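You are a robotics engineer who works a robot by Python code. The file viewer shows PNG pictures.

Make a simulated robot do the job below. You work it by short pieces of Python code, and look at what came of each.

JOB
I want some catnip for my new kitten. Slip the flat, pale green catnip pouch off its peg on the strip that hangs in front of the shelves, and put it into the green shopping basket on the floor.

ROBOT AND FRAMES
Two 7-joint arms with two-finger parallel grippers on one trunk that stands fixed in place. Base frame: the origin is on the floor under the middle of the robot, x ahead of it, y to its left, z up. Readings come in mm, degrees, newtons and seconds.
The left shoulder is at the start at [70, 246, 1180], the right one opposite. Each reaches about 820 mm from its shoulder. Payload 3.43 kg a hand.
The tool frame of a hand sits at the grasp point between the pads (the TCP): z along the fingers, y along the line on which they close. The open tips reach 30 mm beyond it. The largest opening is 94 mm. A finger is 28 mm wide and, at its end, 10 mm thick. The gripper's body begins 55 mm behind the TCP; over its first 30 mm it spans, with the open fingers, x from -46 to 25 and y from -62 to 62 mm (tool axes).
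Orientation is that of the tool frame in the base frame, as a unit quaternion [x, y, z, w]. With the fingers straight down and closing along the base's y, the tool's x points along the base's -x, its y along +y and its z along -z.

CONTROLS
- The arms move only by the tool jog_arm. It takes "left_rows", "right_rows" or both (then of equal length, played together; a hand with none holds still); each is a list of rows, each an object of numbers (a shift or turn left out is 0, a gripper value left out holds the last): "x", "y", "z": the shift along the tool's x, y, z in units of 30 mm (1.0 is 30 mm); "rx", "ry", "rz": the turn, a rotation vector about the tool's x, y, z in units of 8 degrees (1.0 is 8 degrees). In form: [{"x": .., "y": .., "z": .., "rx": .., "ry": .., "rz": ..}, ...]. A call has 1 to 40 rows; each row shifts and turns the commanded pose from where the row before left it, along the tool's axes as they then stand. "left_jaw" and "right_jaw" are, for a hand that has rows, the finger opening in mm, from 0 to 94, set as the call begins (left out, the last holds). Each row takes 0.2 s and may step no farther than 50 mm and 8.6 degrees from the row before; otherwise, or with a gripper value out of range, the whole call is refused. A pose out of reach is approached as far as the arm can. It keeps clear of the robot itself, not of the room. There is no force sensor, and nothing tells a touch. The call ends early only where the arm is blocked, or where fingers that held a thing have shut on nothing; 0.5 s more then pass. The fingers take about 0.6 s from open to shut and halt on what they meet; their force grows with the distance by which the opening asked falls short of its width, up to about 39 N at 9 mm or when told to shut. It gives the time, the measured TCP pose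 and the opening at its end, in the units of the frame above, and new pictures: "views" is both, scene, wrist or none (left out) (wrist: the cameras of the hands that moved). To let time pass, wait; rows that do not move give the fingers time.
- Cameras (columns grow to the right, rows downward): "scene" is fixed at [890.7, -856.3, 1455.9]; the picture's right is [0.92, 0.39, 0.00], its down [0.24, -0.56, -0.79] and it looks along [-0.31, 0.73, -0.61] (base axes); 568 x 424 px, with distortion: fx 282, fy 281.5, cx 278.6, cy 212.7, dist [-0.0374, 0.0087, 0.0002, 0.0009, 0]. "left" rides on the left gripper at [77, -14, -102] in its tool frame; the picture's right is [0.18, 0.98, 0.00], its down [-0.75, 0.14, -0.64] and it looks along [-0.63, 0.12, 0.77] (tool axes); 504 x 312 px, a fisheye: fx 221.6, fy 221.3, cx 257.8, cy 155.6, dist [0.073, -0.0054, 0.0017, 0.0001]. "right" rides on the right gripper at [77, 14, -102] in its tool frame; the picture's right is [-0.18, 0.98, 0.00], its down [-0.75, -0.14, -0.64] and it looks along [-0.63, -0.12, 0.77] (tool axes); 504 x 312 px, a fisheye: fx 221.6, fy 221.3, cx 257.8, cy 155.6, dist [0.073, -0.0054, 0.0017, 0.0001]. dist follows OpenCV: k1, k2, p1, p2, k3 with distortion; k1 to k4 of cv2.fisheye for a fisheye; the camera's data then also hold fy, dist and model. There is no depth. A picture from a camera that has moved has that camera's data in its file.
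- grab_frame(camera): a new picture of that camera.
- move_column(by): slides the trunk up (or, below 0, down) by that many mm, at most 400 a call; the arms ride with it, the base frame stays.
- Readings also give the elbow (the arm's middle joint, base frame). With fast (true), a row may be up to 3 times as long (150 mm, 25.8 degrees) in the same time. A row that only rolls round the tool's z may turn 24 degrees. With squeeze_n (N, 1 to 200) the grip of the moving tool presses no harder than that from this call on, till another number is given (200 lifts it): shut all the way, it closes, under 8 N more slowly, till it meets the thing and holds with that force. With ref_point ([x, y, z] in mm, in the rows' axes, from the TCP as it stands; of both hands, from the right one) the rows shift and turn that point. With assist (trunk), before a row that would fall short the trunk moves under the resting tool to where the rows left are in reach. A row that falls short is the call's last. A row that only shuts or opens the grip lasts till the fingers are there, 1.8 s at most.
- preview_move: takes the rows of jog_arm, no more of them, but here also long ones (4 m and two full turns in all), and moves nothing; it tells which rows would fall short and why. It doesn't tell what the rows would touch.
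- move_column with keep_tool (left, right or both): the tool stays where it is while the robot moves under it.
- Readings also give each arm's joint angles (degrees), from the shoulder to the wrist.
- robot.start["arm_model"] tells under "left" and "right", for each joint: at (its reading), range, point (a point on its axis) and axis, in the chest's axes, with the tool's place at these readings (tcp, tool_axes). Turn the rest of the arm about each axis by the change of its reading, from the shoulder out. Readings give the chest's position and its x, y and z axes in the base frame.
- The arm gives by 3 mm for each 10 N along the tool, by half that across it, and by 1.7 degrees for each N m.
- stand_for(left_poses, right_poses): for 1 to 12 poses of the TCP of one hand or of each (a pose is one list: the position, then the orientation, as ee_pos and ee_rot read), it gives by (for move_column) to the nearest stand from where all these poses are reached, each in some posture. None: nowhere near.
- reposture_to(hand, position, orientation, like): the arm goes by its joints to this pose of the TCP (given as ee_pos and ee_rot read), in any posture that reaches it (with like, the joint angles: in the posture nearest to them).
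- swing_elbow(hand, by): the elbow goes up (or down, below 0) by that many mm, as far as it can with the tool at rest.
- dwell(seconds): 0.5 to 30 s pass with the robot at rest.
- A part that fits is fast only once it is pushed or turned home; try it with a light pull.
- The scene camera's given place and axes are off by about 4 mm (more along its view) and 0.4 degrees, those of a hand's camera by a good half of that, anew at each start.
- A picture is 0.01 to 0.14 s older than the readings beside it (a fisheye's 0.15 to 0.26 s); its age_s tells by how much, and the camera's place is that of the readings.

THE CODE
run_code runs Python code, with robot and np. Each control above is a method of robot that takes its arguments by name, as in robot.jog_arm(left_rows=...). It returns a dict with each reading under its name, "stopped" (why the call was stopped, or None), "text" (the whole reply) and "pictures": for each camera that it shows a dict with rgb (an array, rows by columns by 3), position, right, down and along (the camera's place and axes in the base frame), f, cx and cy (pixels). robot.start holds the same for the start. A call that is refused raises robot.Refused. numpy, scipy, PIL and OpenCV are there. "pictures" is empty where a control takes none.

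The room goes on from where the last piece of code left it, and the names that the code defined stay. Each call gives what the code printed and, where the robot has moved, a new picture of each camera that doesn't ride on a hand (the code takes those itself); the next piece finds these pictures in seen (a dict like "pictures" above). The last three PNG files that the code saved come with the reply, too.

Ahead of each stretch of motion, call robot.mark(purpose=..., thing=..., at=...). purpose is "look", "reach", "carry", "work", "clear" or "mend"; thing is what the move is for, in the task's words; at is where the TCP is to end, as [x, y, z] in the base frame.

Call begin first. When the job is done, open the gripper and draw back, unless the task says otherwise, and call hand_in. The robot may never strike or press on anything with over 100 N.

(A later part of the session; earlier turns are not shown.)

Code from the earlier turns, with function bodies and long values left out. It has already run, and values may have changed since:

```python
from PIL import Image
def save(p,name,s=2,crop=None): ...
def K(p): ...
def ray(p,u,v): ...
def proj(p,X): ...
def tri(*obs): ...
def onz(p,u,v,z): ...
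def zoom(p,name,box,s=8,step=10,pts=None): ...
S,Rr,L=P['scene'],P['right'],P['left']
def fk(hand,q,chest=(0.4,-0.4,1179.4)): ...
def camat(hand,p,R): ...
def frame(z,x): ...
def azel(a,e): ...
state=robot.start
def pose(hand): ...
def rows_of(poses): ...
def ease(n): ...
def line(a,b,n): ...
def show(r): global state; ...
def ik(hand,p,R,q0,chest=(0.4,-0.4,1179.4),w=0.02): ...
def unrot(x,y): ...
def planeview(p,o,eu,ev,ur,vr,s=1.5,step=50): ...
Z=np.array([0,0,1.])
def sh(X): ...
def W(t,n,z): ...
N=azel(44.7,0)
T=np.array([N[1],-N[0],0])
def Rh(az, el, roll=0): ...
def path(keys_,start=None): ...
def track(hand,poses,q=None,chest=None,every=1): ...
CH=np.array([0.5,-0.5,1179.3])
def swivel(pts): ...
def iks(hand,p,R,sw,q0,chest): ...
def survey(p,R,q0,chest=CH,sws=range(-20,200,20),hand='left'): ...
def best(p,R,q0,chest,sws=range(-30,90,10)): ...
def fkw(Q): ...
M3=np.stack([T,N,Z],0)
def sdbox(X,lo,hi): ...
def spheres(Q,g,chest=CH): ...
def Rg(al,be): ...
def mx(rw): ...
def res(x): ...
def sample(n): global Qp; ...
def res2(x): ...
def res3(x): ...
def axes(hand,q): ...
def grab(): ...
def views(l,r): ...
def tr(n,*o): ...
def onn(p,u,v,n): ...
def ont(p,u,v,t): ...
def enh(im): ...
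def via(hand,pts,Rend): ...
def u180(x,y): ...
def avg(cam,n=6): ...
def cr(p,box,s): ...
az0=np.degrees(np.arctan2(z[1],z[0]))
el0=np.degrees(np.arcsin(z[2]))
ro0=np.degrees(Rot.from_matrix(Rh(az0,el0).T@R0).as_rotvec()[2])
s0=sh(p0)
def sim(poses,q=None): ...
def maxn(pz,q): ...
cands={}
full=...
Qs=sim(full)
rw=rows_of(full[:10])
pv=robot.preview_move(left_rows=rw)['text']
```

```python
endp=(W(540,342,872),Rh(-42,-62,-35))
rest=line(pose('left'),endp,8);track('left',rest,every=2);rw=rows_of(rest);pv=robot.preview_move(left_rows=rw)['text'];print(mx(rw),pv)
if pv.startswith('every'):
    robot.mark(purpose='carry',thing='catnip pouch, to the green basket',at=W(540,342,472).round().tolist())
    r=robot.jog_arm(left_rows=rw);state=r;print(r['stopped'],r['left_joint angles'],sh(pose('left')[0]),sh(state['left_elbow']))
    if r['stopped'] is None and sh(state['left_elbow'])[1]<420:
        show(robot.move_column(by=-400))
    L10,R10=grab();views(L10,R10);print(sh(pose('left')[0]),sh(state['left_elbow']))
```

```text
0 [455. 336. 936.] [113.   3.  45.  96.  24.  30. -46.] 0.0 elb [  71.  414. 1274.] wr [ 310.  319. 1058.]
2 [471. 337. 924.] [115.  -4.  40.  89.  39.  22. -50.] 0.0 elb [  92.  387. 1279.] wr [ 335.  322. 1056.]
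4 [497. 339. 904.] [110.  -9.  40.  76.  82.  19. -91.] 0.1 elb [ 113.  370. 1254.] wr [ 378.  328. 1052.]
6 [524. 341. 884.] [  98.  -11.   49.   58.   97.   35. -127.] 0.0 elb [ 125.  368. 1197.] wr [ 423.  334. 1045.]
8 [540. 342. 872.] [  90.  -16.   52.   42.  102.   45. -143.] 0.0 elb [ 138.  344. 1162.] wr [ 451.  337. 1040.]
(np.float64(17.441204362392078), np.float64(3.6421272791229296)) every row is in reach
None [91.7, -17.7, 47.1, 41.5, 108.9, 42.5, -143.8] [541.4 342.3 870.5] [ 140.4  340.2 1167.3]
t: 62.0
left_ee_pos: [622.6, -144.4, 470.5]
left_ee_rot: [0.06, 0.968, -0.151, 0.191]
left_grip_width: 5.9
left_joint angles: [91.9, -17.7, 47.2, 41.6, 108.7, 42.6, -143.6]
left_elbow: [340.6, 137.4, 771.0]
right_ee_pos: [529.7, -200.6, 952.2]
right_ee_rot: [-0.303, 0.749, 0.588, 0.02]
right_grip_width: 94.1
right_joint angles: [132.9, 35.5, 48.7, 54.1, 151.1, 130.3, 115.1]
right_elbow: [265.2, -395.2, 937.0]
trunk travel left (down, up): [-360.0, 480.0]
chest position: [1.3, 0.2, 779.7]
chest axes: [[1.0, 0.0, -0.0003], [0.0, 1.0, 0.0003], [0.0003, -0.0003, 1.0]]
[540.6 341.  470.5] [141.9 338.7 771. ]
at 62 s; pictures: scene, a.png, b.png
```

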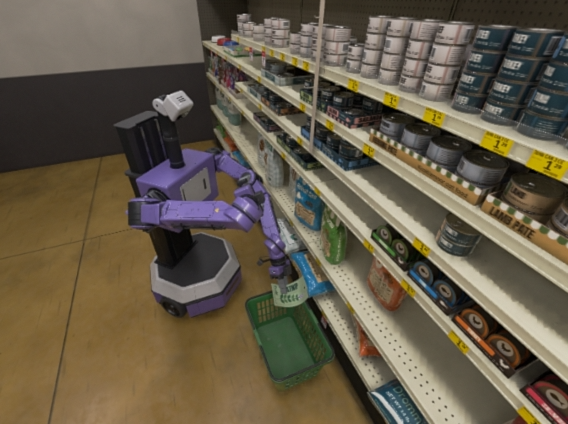

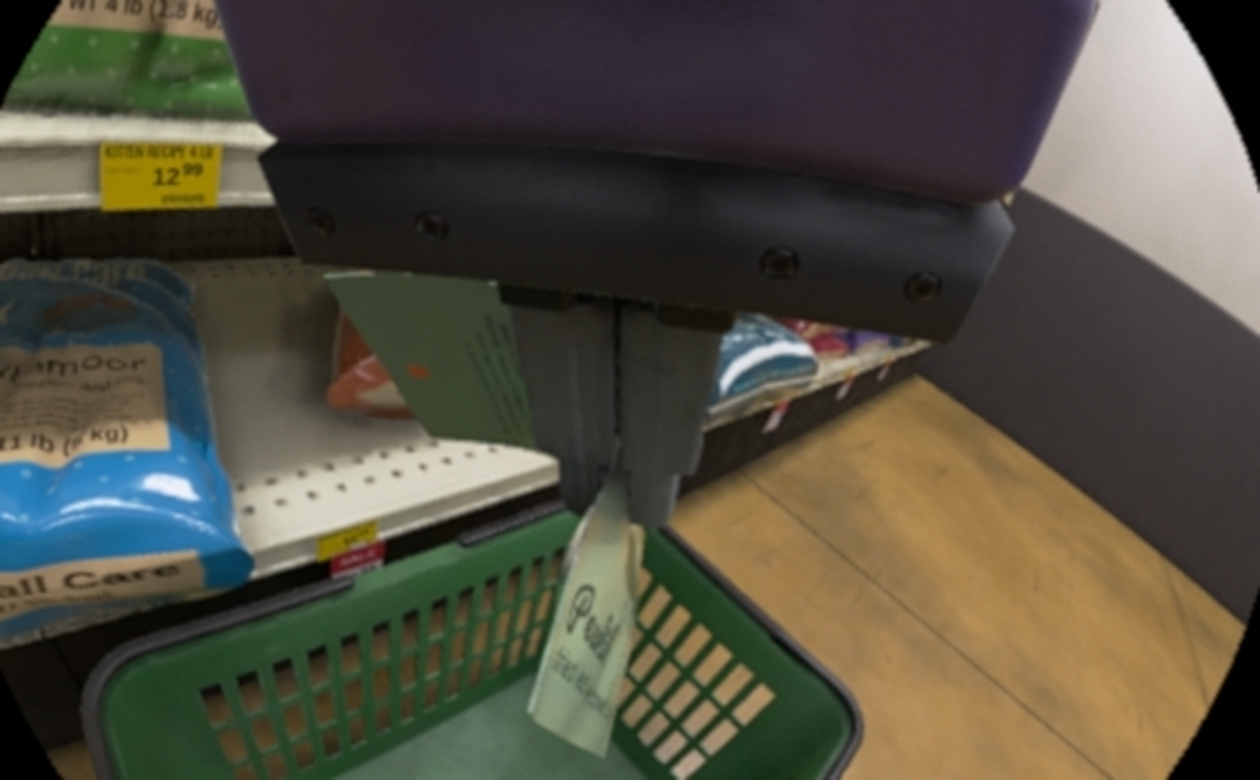

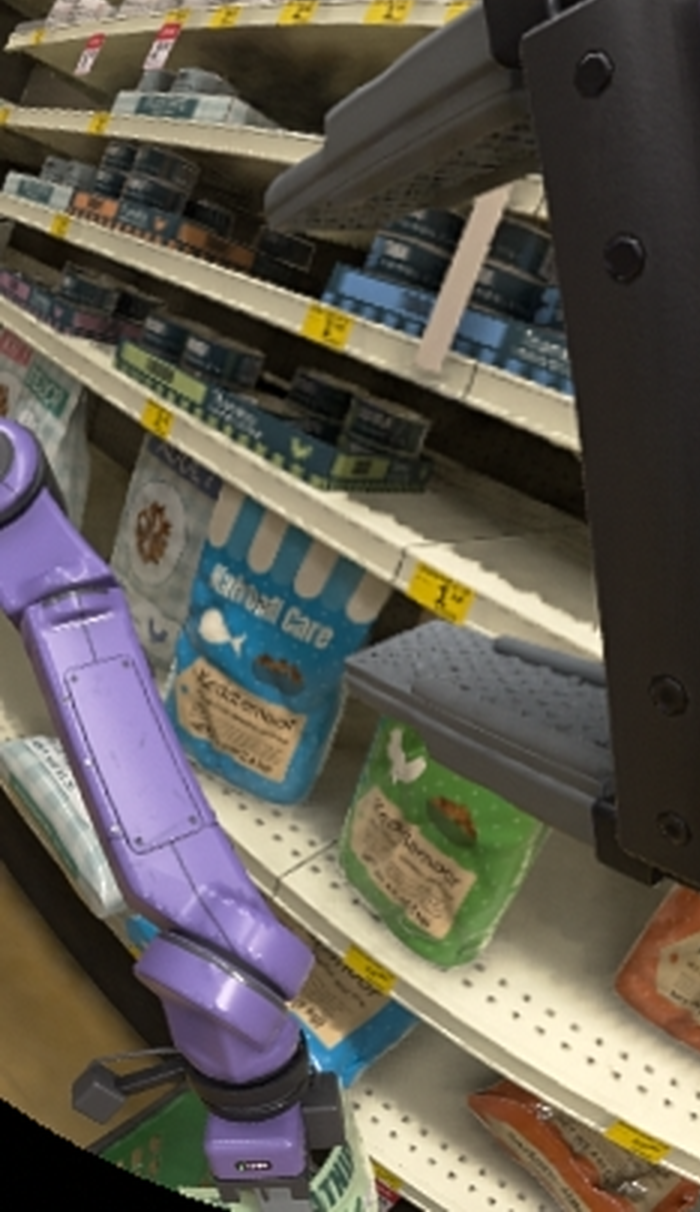

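```python
S10=avg('scene',2)
tr('hinge L',(S,308.5,309.3),(L10,*u180(352,583)),(Rr,295.5,42))
tr('hinge R',(S,317,323),(L10,*u180(460,541)),(Rr,285,55.5))
print('J6 axis',(-axes('left',state['left_joint angles'])[5]@M3.T).round(2),'cam',sh(L10['position']))
Image.fromarray(cr(S10,(245,235,335,325),10)).save('a.png')
planeview(R10,N*338,T,Z,(200,650),(450,850),2.2).save('b.png')
planeview(L10,Z*228,T,N,(300,850),(130,600),1.6).save('c.png')
```

```text
hinge L [547.6 468.8 247.5] [5.5, 5.2, 0.3]
hinge R [630.9 471.2 248.3] [4.1, 6.8, 4.2]
J6 axis [ 0.27 -0.85 -0.45] cam [448.1 282.6 535.7]
at 62 s; pictures: a.png, b.png, c.png
```

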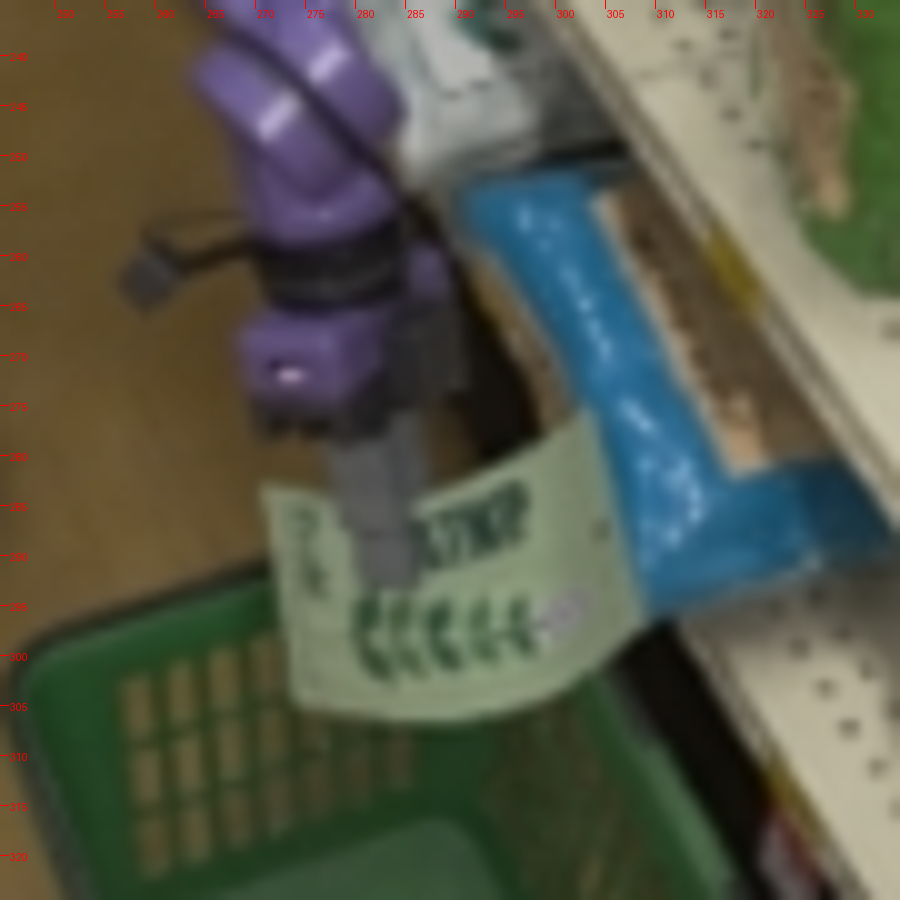

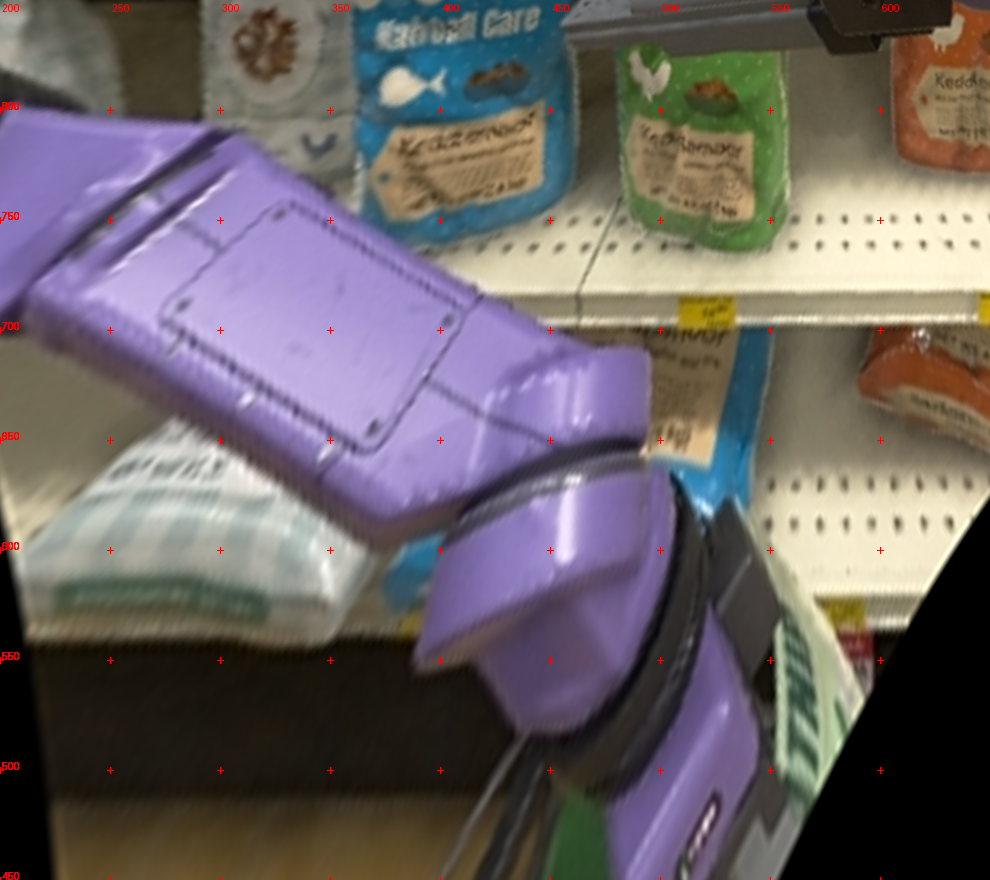

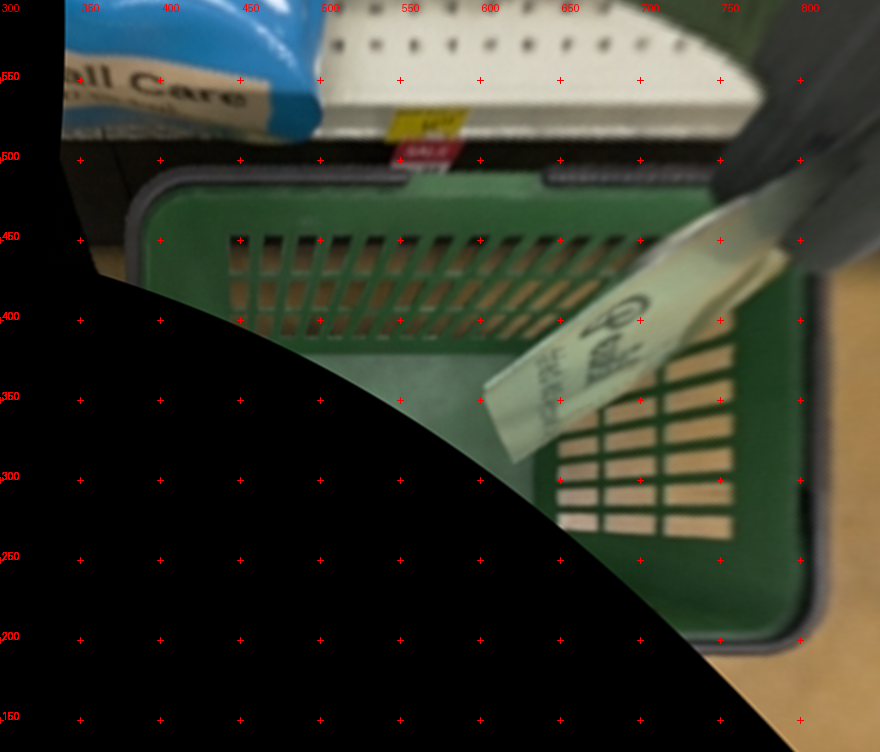

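```python
tr('hole',(S10,304.5,287),(L10,*u180(418,372)))
tr('head near',(S10,303,275.3),(L10,*u180(325,275)))
tr('head far',(S10,309,296),(L10,*u180(432,437)))
tr('bot near',(S10,270.5,282.5),(L10,*u180(528,714)))
tr('bot far',(S10,274,305),(L10,*u180(603,757)))
print('floor edge',sh(onz(L10,*u180(480,700),5)),sh(onz(L10,*u180(340,775),5)),sh(onz(L10,*u180(630,765),5)),sh(onz(Rr,296,14,5)))
print('rim inner',sh(onz(L10,*u180(110,720),240)),sh(onz(L10,*u180(400,575),240)))
tr('cam body',(S10,259.5,262),(R10,*unrot(100,1392)))
```

```text
hole [543.8 433.3 426.5] [0.7, 0.7]
head near [507.4 441.4 462.4] [0.6, 0.6]
head far [565.8 447.6 380.1] [1.4, 1.4]
bot near [486.1 297.6 458.2] [3.9, 3.9]
bot far [541.5 293.2 367.4] [5.2, 5.2]
floor edge [679.5 450.7   5. ] [524.  448.4   5. ] [763.2 308.8   5. ] [428.5 425.4   5. ]
rim inner [394.9 446.1 240. ] [580.5 473.6 240. ]
cam body [449.4 261.1 566.4] [1.1, 1.1]
at 62 s; pictures: none, as the robot has not moved
```

```python
robot.mark(purpose='carry',thing='catnip pouch, into the green basket',at=(pose('left')[0]-Z*357).round().tolist())
show(robot.move_column(by=-357))
L11,R11=grab();views(L11,R11);print(sh(pose('left')[0]),sh(state['left_elbow']))
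Image.fromarray(cr(avg('scene',2),(225,265,345,400),7)).save('c.png')
```

```text
t: 67.6
left_ee_pos: [622.7, -143.0, 115.1]
left_ee_rot: [0.059, 0.968, -0.151, 0.191]
left_grip_width: 5.9
left_joint angles: [91.7, -17.8, 47.0, 41.5, 108.9, 42.4, -143.7]
left_elbow: [339.2, 137.2, 409.9]
right_ee_pos: [530.2, -200.5, 592.9]
right_ee_rot: [-0.303, 0.749, 0.588, 0.02]
right_grip_width: 94.1
right_joint angles: [132.7, 35.6, 48.7, 54.0, 151.1, 130.2, 115.0]
right_elbow: [267.2, -396.3, 577.3]
trunk travel left (down, up): [-3.0, 837.0]
chest position: [-0.3, -0.6, 423.4]
chest axes: [[1.0, 0.0, -0.0002], [0.0, 1.0, 0.0002], [0.0002, -0.0002, 1.0]]
[539.6 342.  115.1] [141.1 337.6 409.9]
at 69 s; pictures: scene, a.png, b.png, c.png
```

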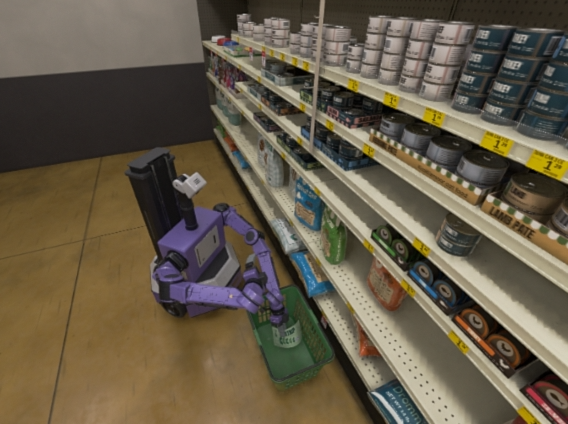

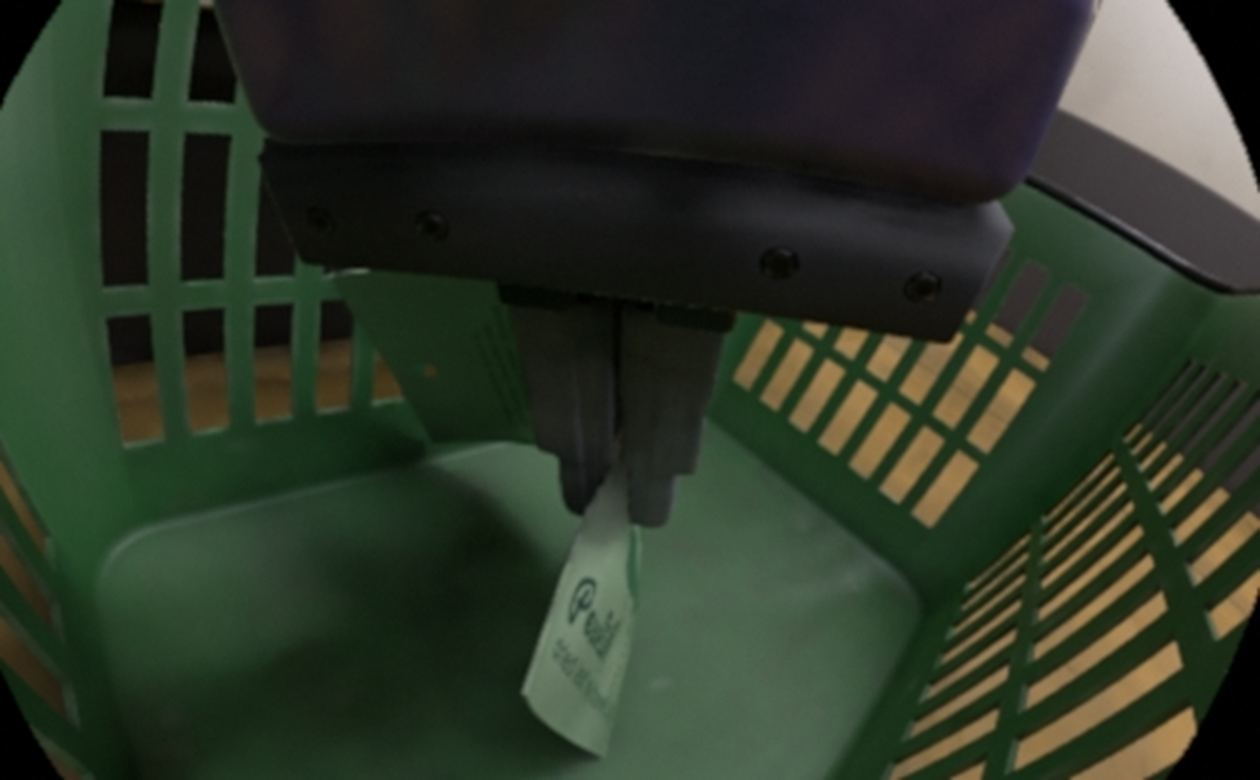

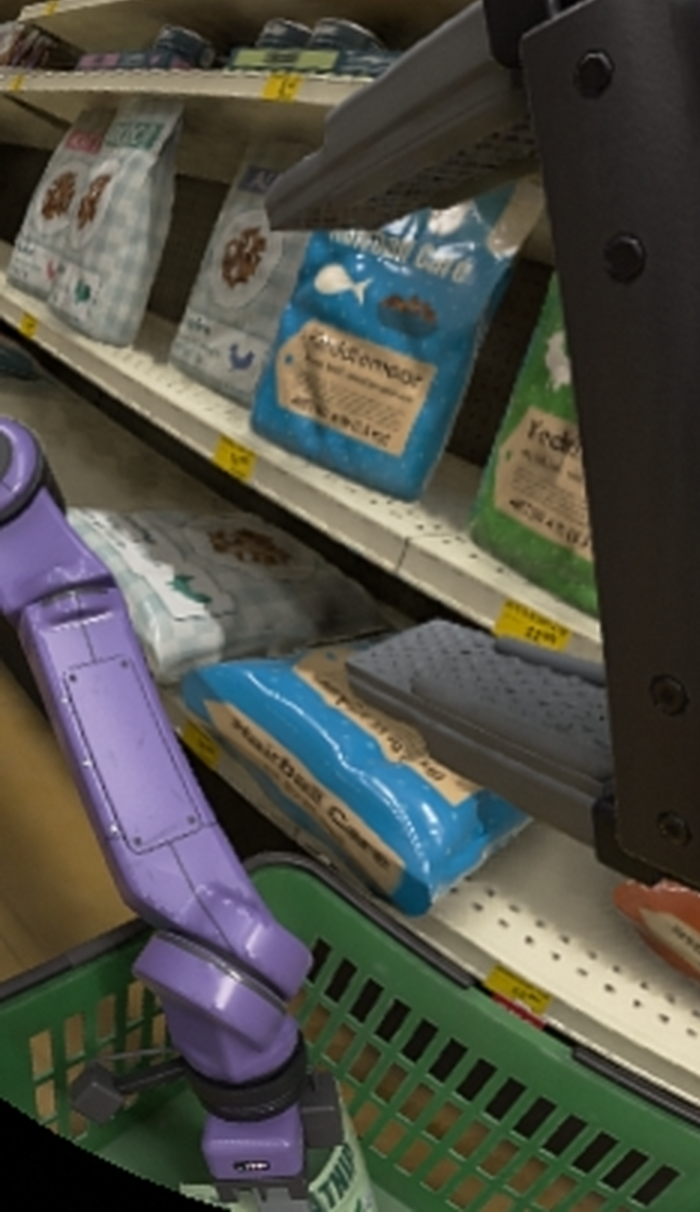

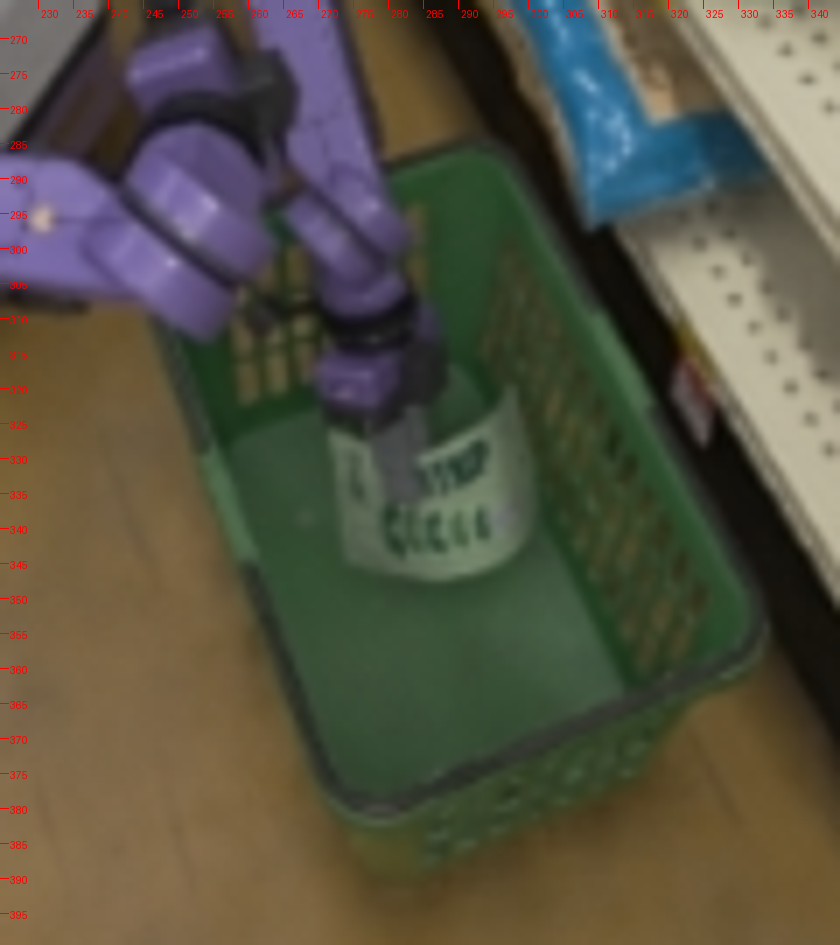

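```python
robot.mark(purpose='clear',thing='catnip pouch',at=(pose('left')[0]+Z*330).round().tolist())
r=robot.jog_arm(left_rows=[{},{},{}],left_jaw=60);state=r;print(r['stopped'],r['left_grip_width'])
L12=robot.grab_frame(camera='left')['pictures']['left']
show(robot.move_column(by=330))
L13=robot.grab_frame(camera='left')['pictures']['left']
Image.fromarray(np.vstack([L13['rgb'],L12['rgb']])).rotate(180).resize((1008,1248),Image.LANCZOS).save('a.png')
SE=avg('scene',2)
Image.fromarray(np.hstack([cr(S,(235,265,345,400),6),cr(SE,(235,265,345,400),6)])).save('b.png')
Image.fromarray(np.hstack([S['rgb'][:,220:],SE['rgb'][:,220:]])).resize((1392,848),Image.LANCZOS).save('c.png')
```

```text
None 59.8
t: 74.6
left_ee_pos: [623.5, -144.6, 442.2]
left_ee_rot: [0.059, 0.968, -0.151, 0.191]
left_grip_width: 59.8
left_joint angles: [91.9, -18.0, 46.4, 41.4, 110.0, 42.3, -144.0]
left_elbow: [339.2, 136.9, 740.9]
right_ee_pos: [528.9, -199.6, 921.6]
right_ee_rot: [-0.304, 0.749, 0.588, 0.02]
right_grip_width: 94.1
right_joint angles: [133.0, 35.5, 48.2, 54.2, 151.4, 130.2, 114.8]
right_elbow: [265.7, -396.8, 908.7]
trunk travel left (down, up): [-333.0, 507.0]
chest position: [0.5, -0.4, 753.2]
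chest axes: [[1.0, 0.0, -0.0001], [0.0, 1.0, 0.0001], [0.0001, -0.0001, 1.0]]
at 75 s; pictures: scene, a.png, b.png, c.png
```

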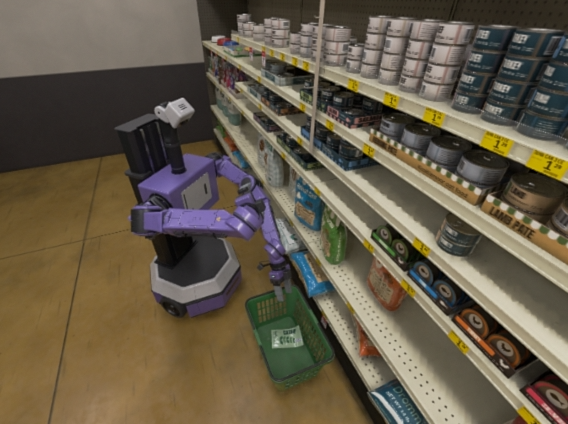

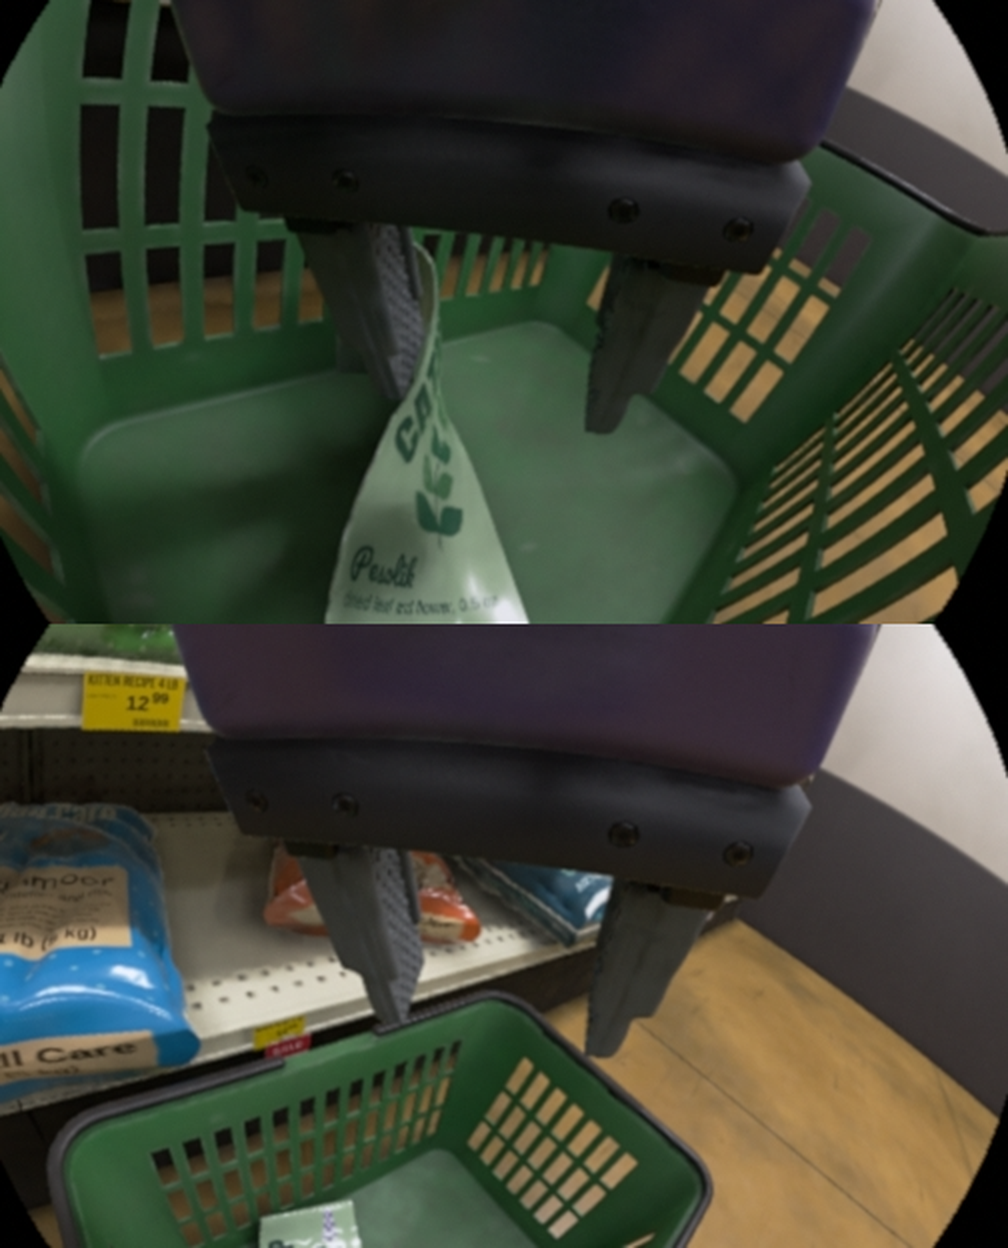

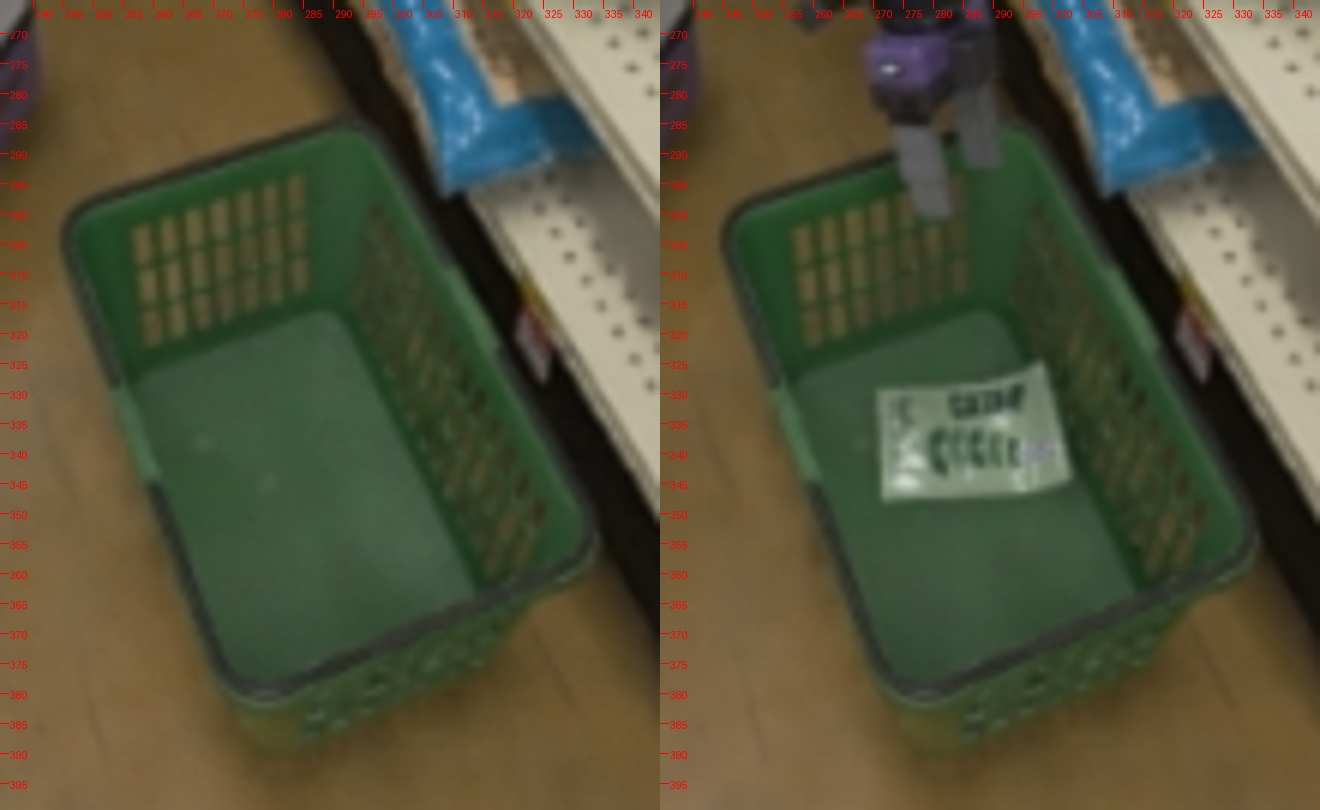

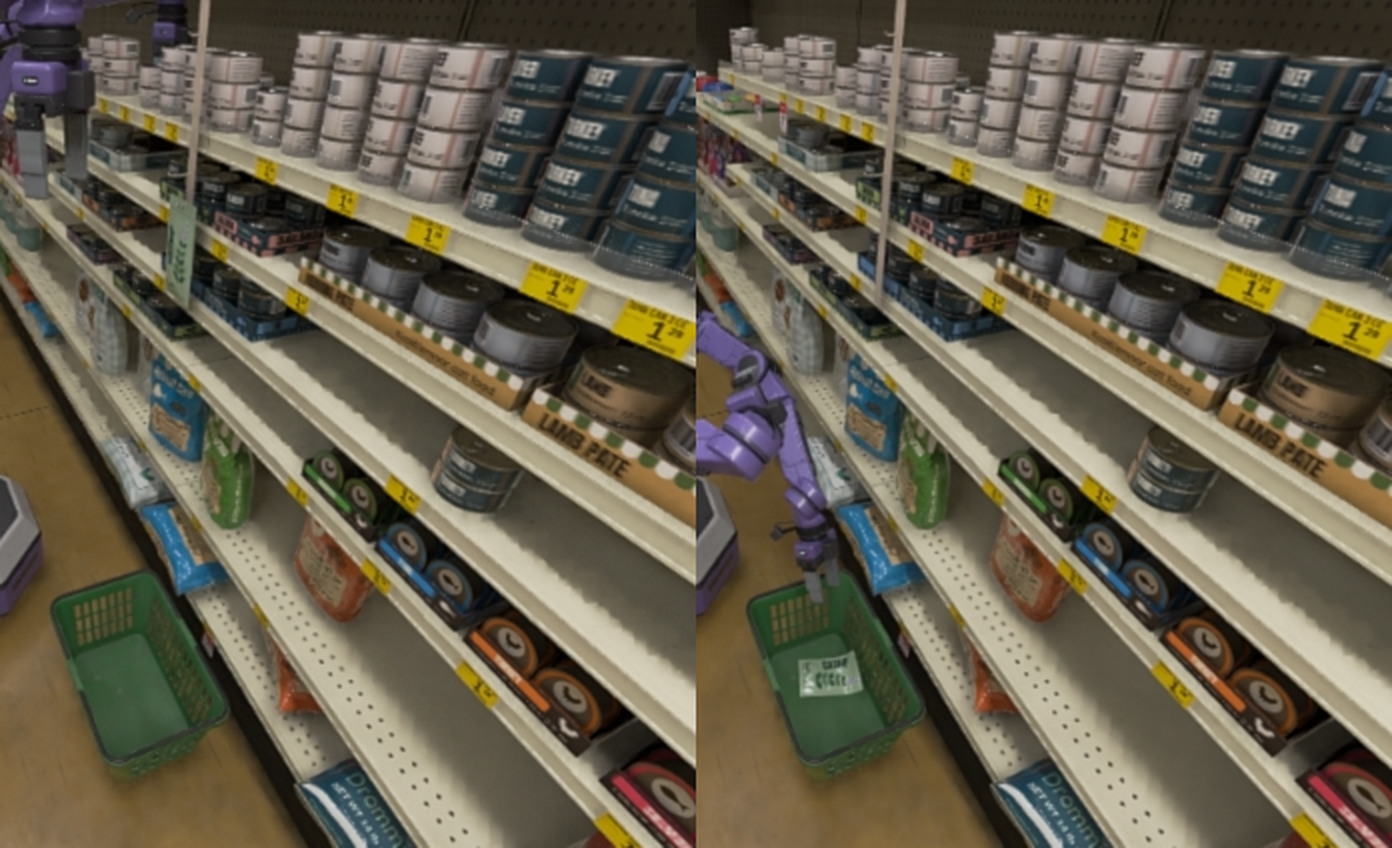

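Request:
hand_in()

```text
Handed in.
```

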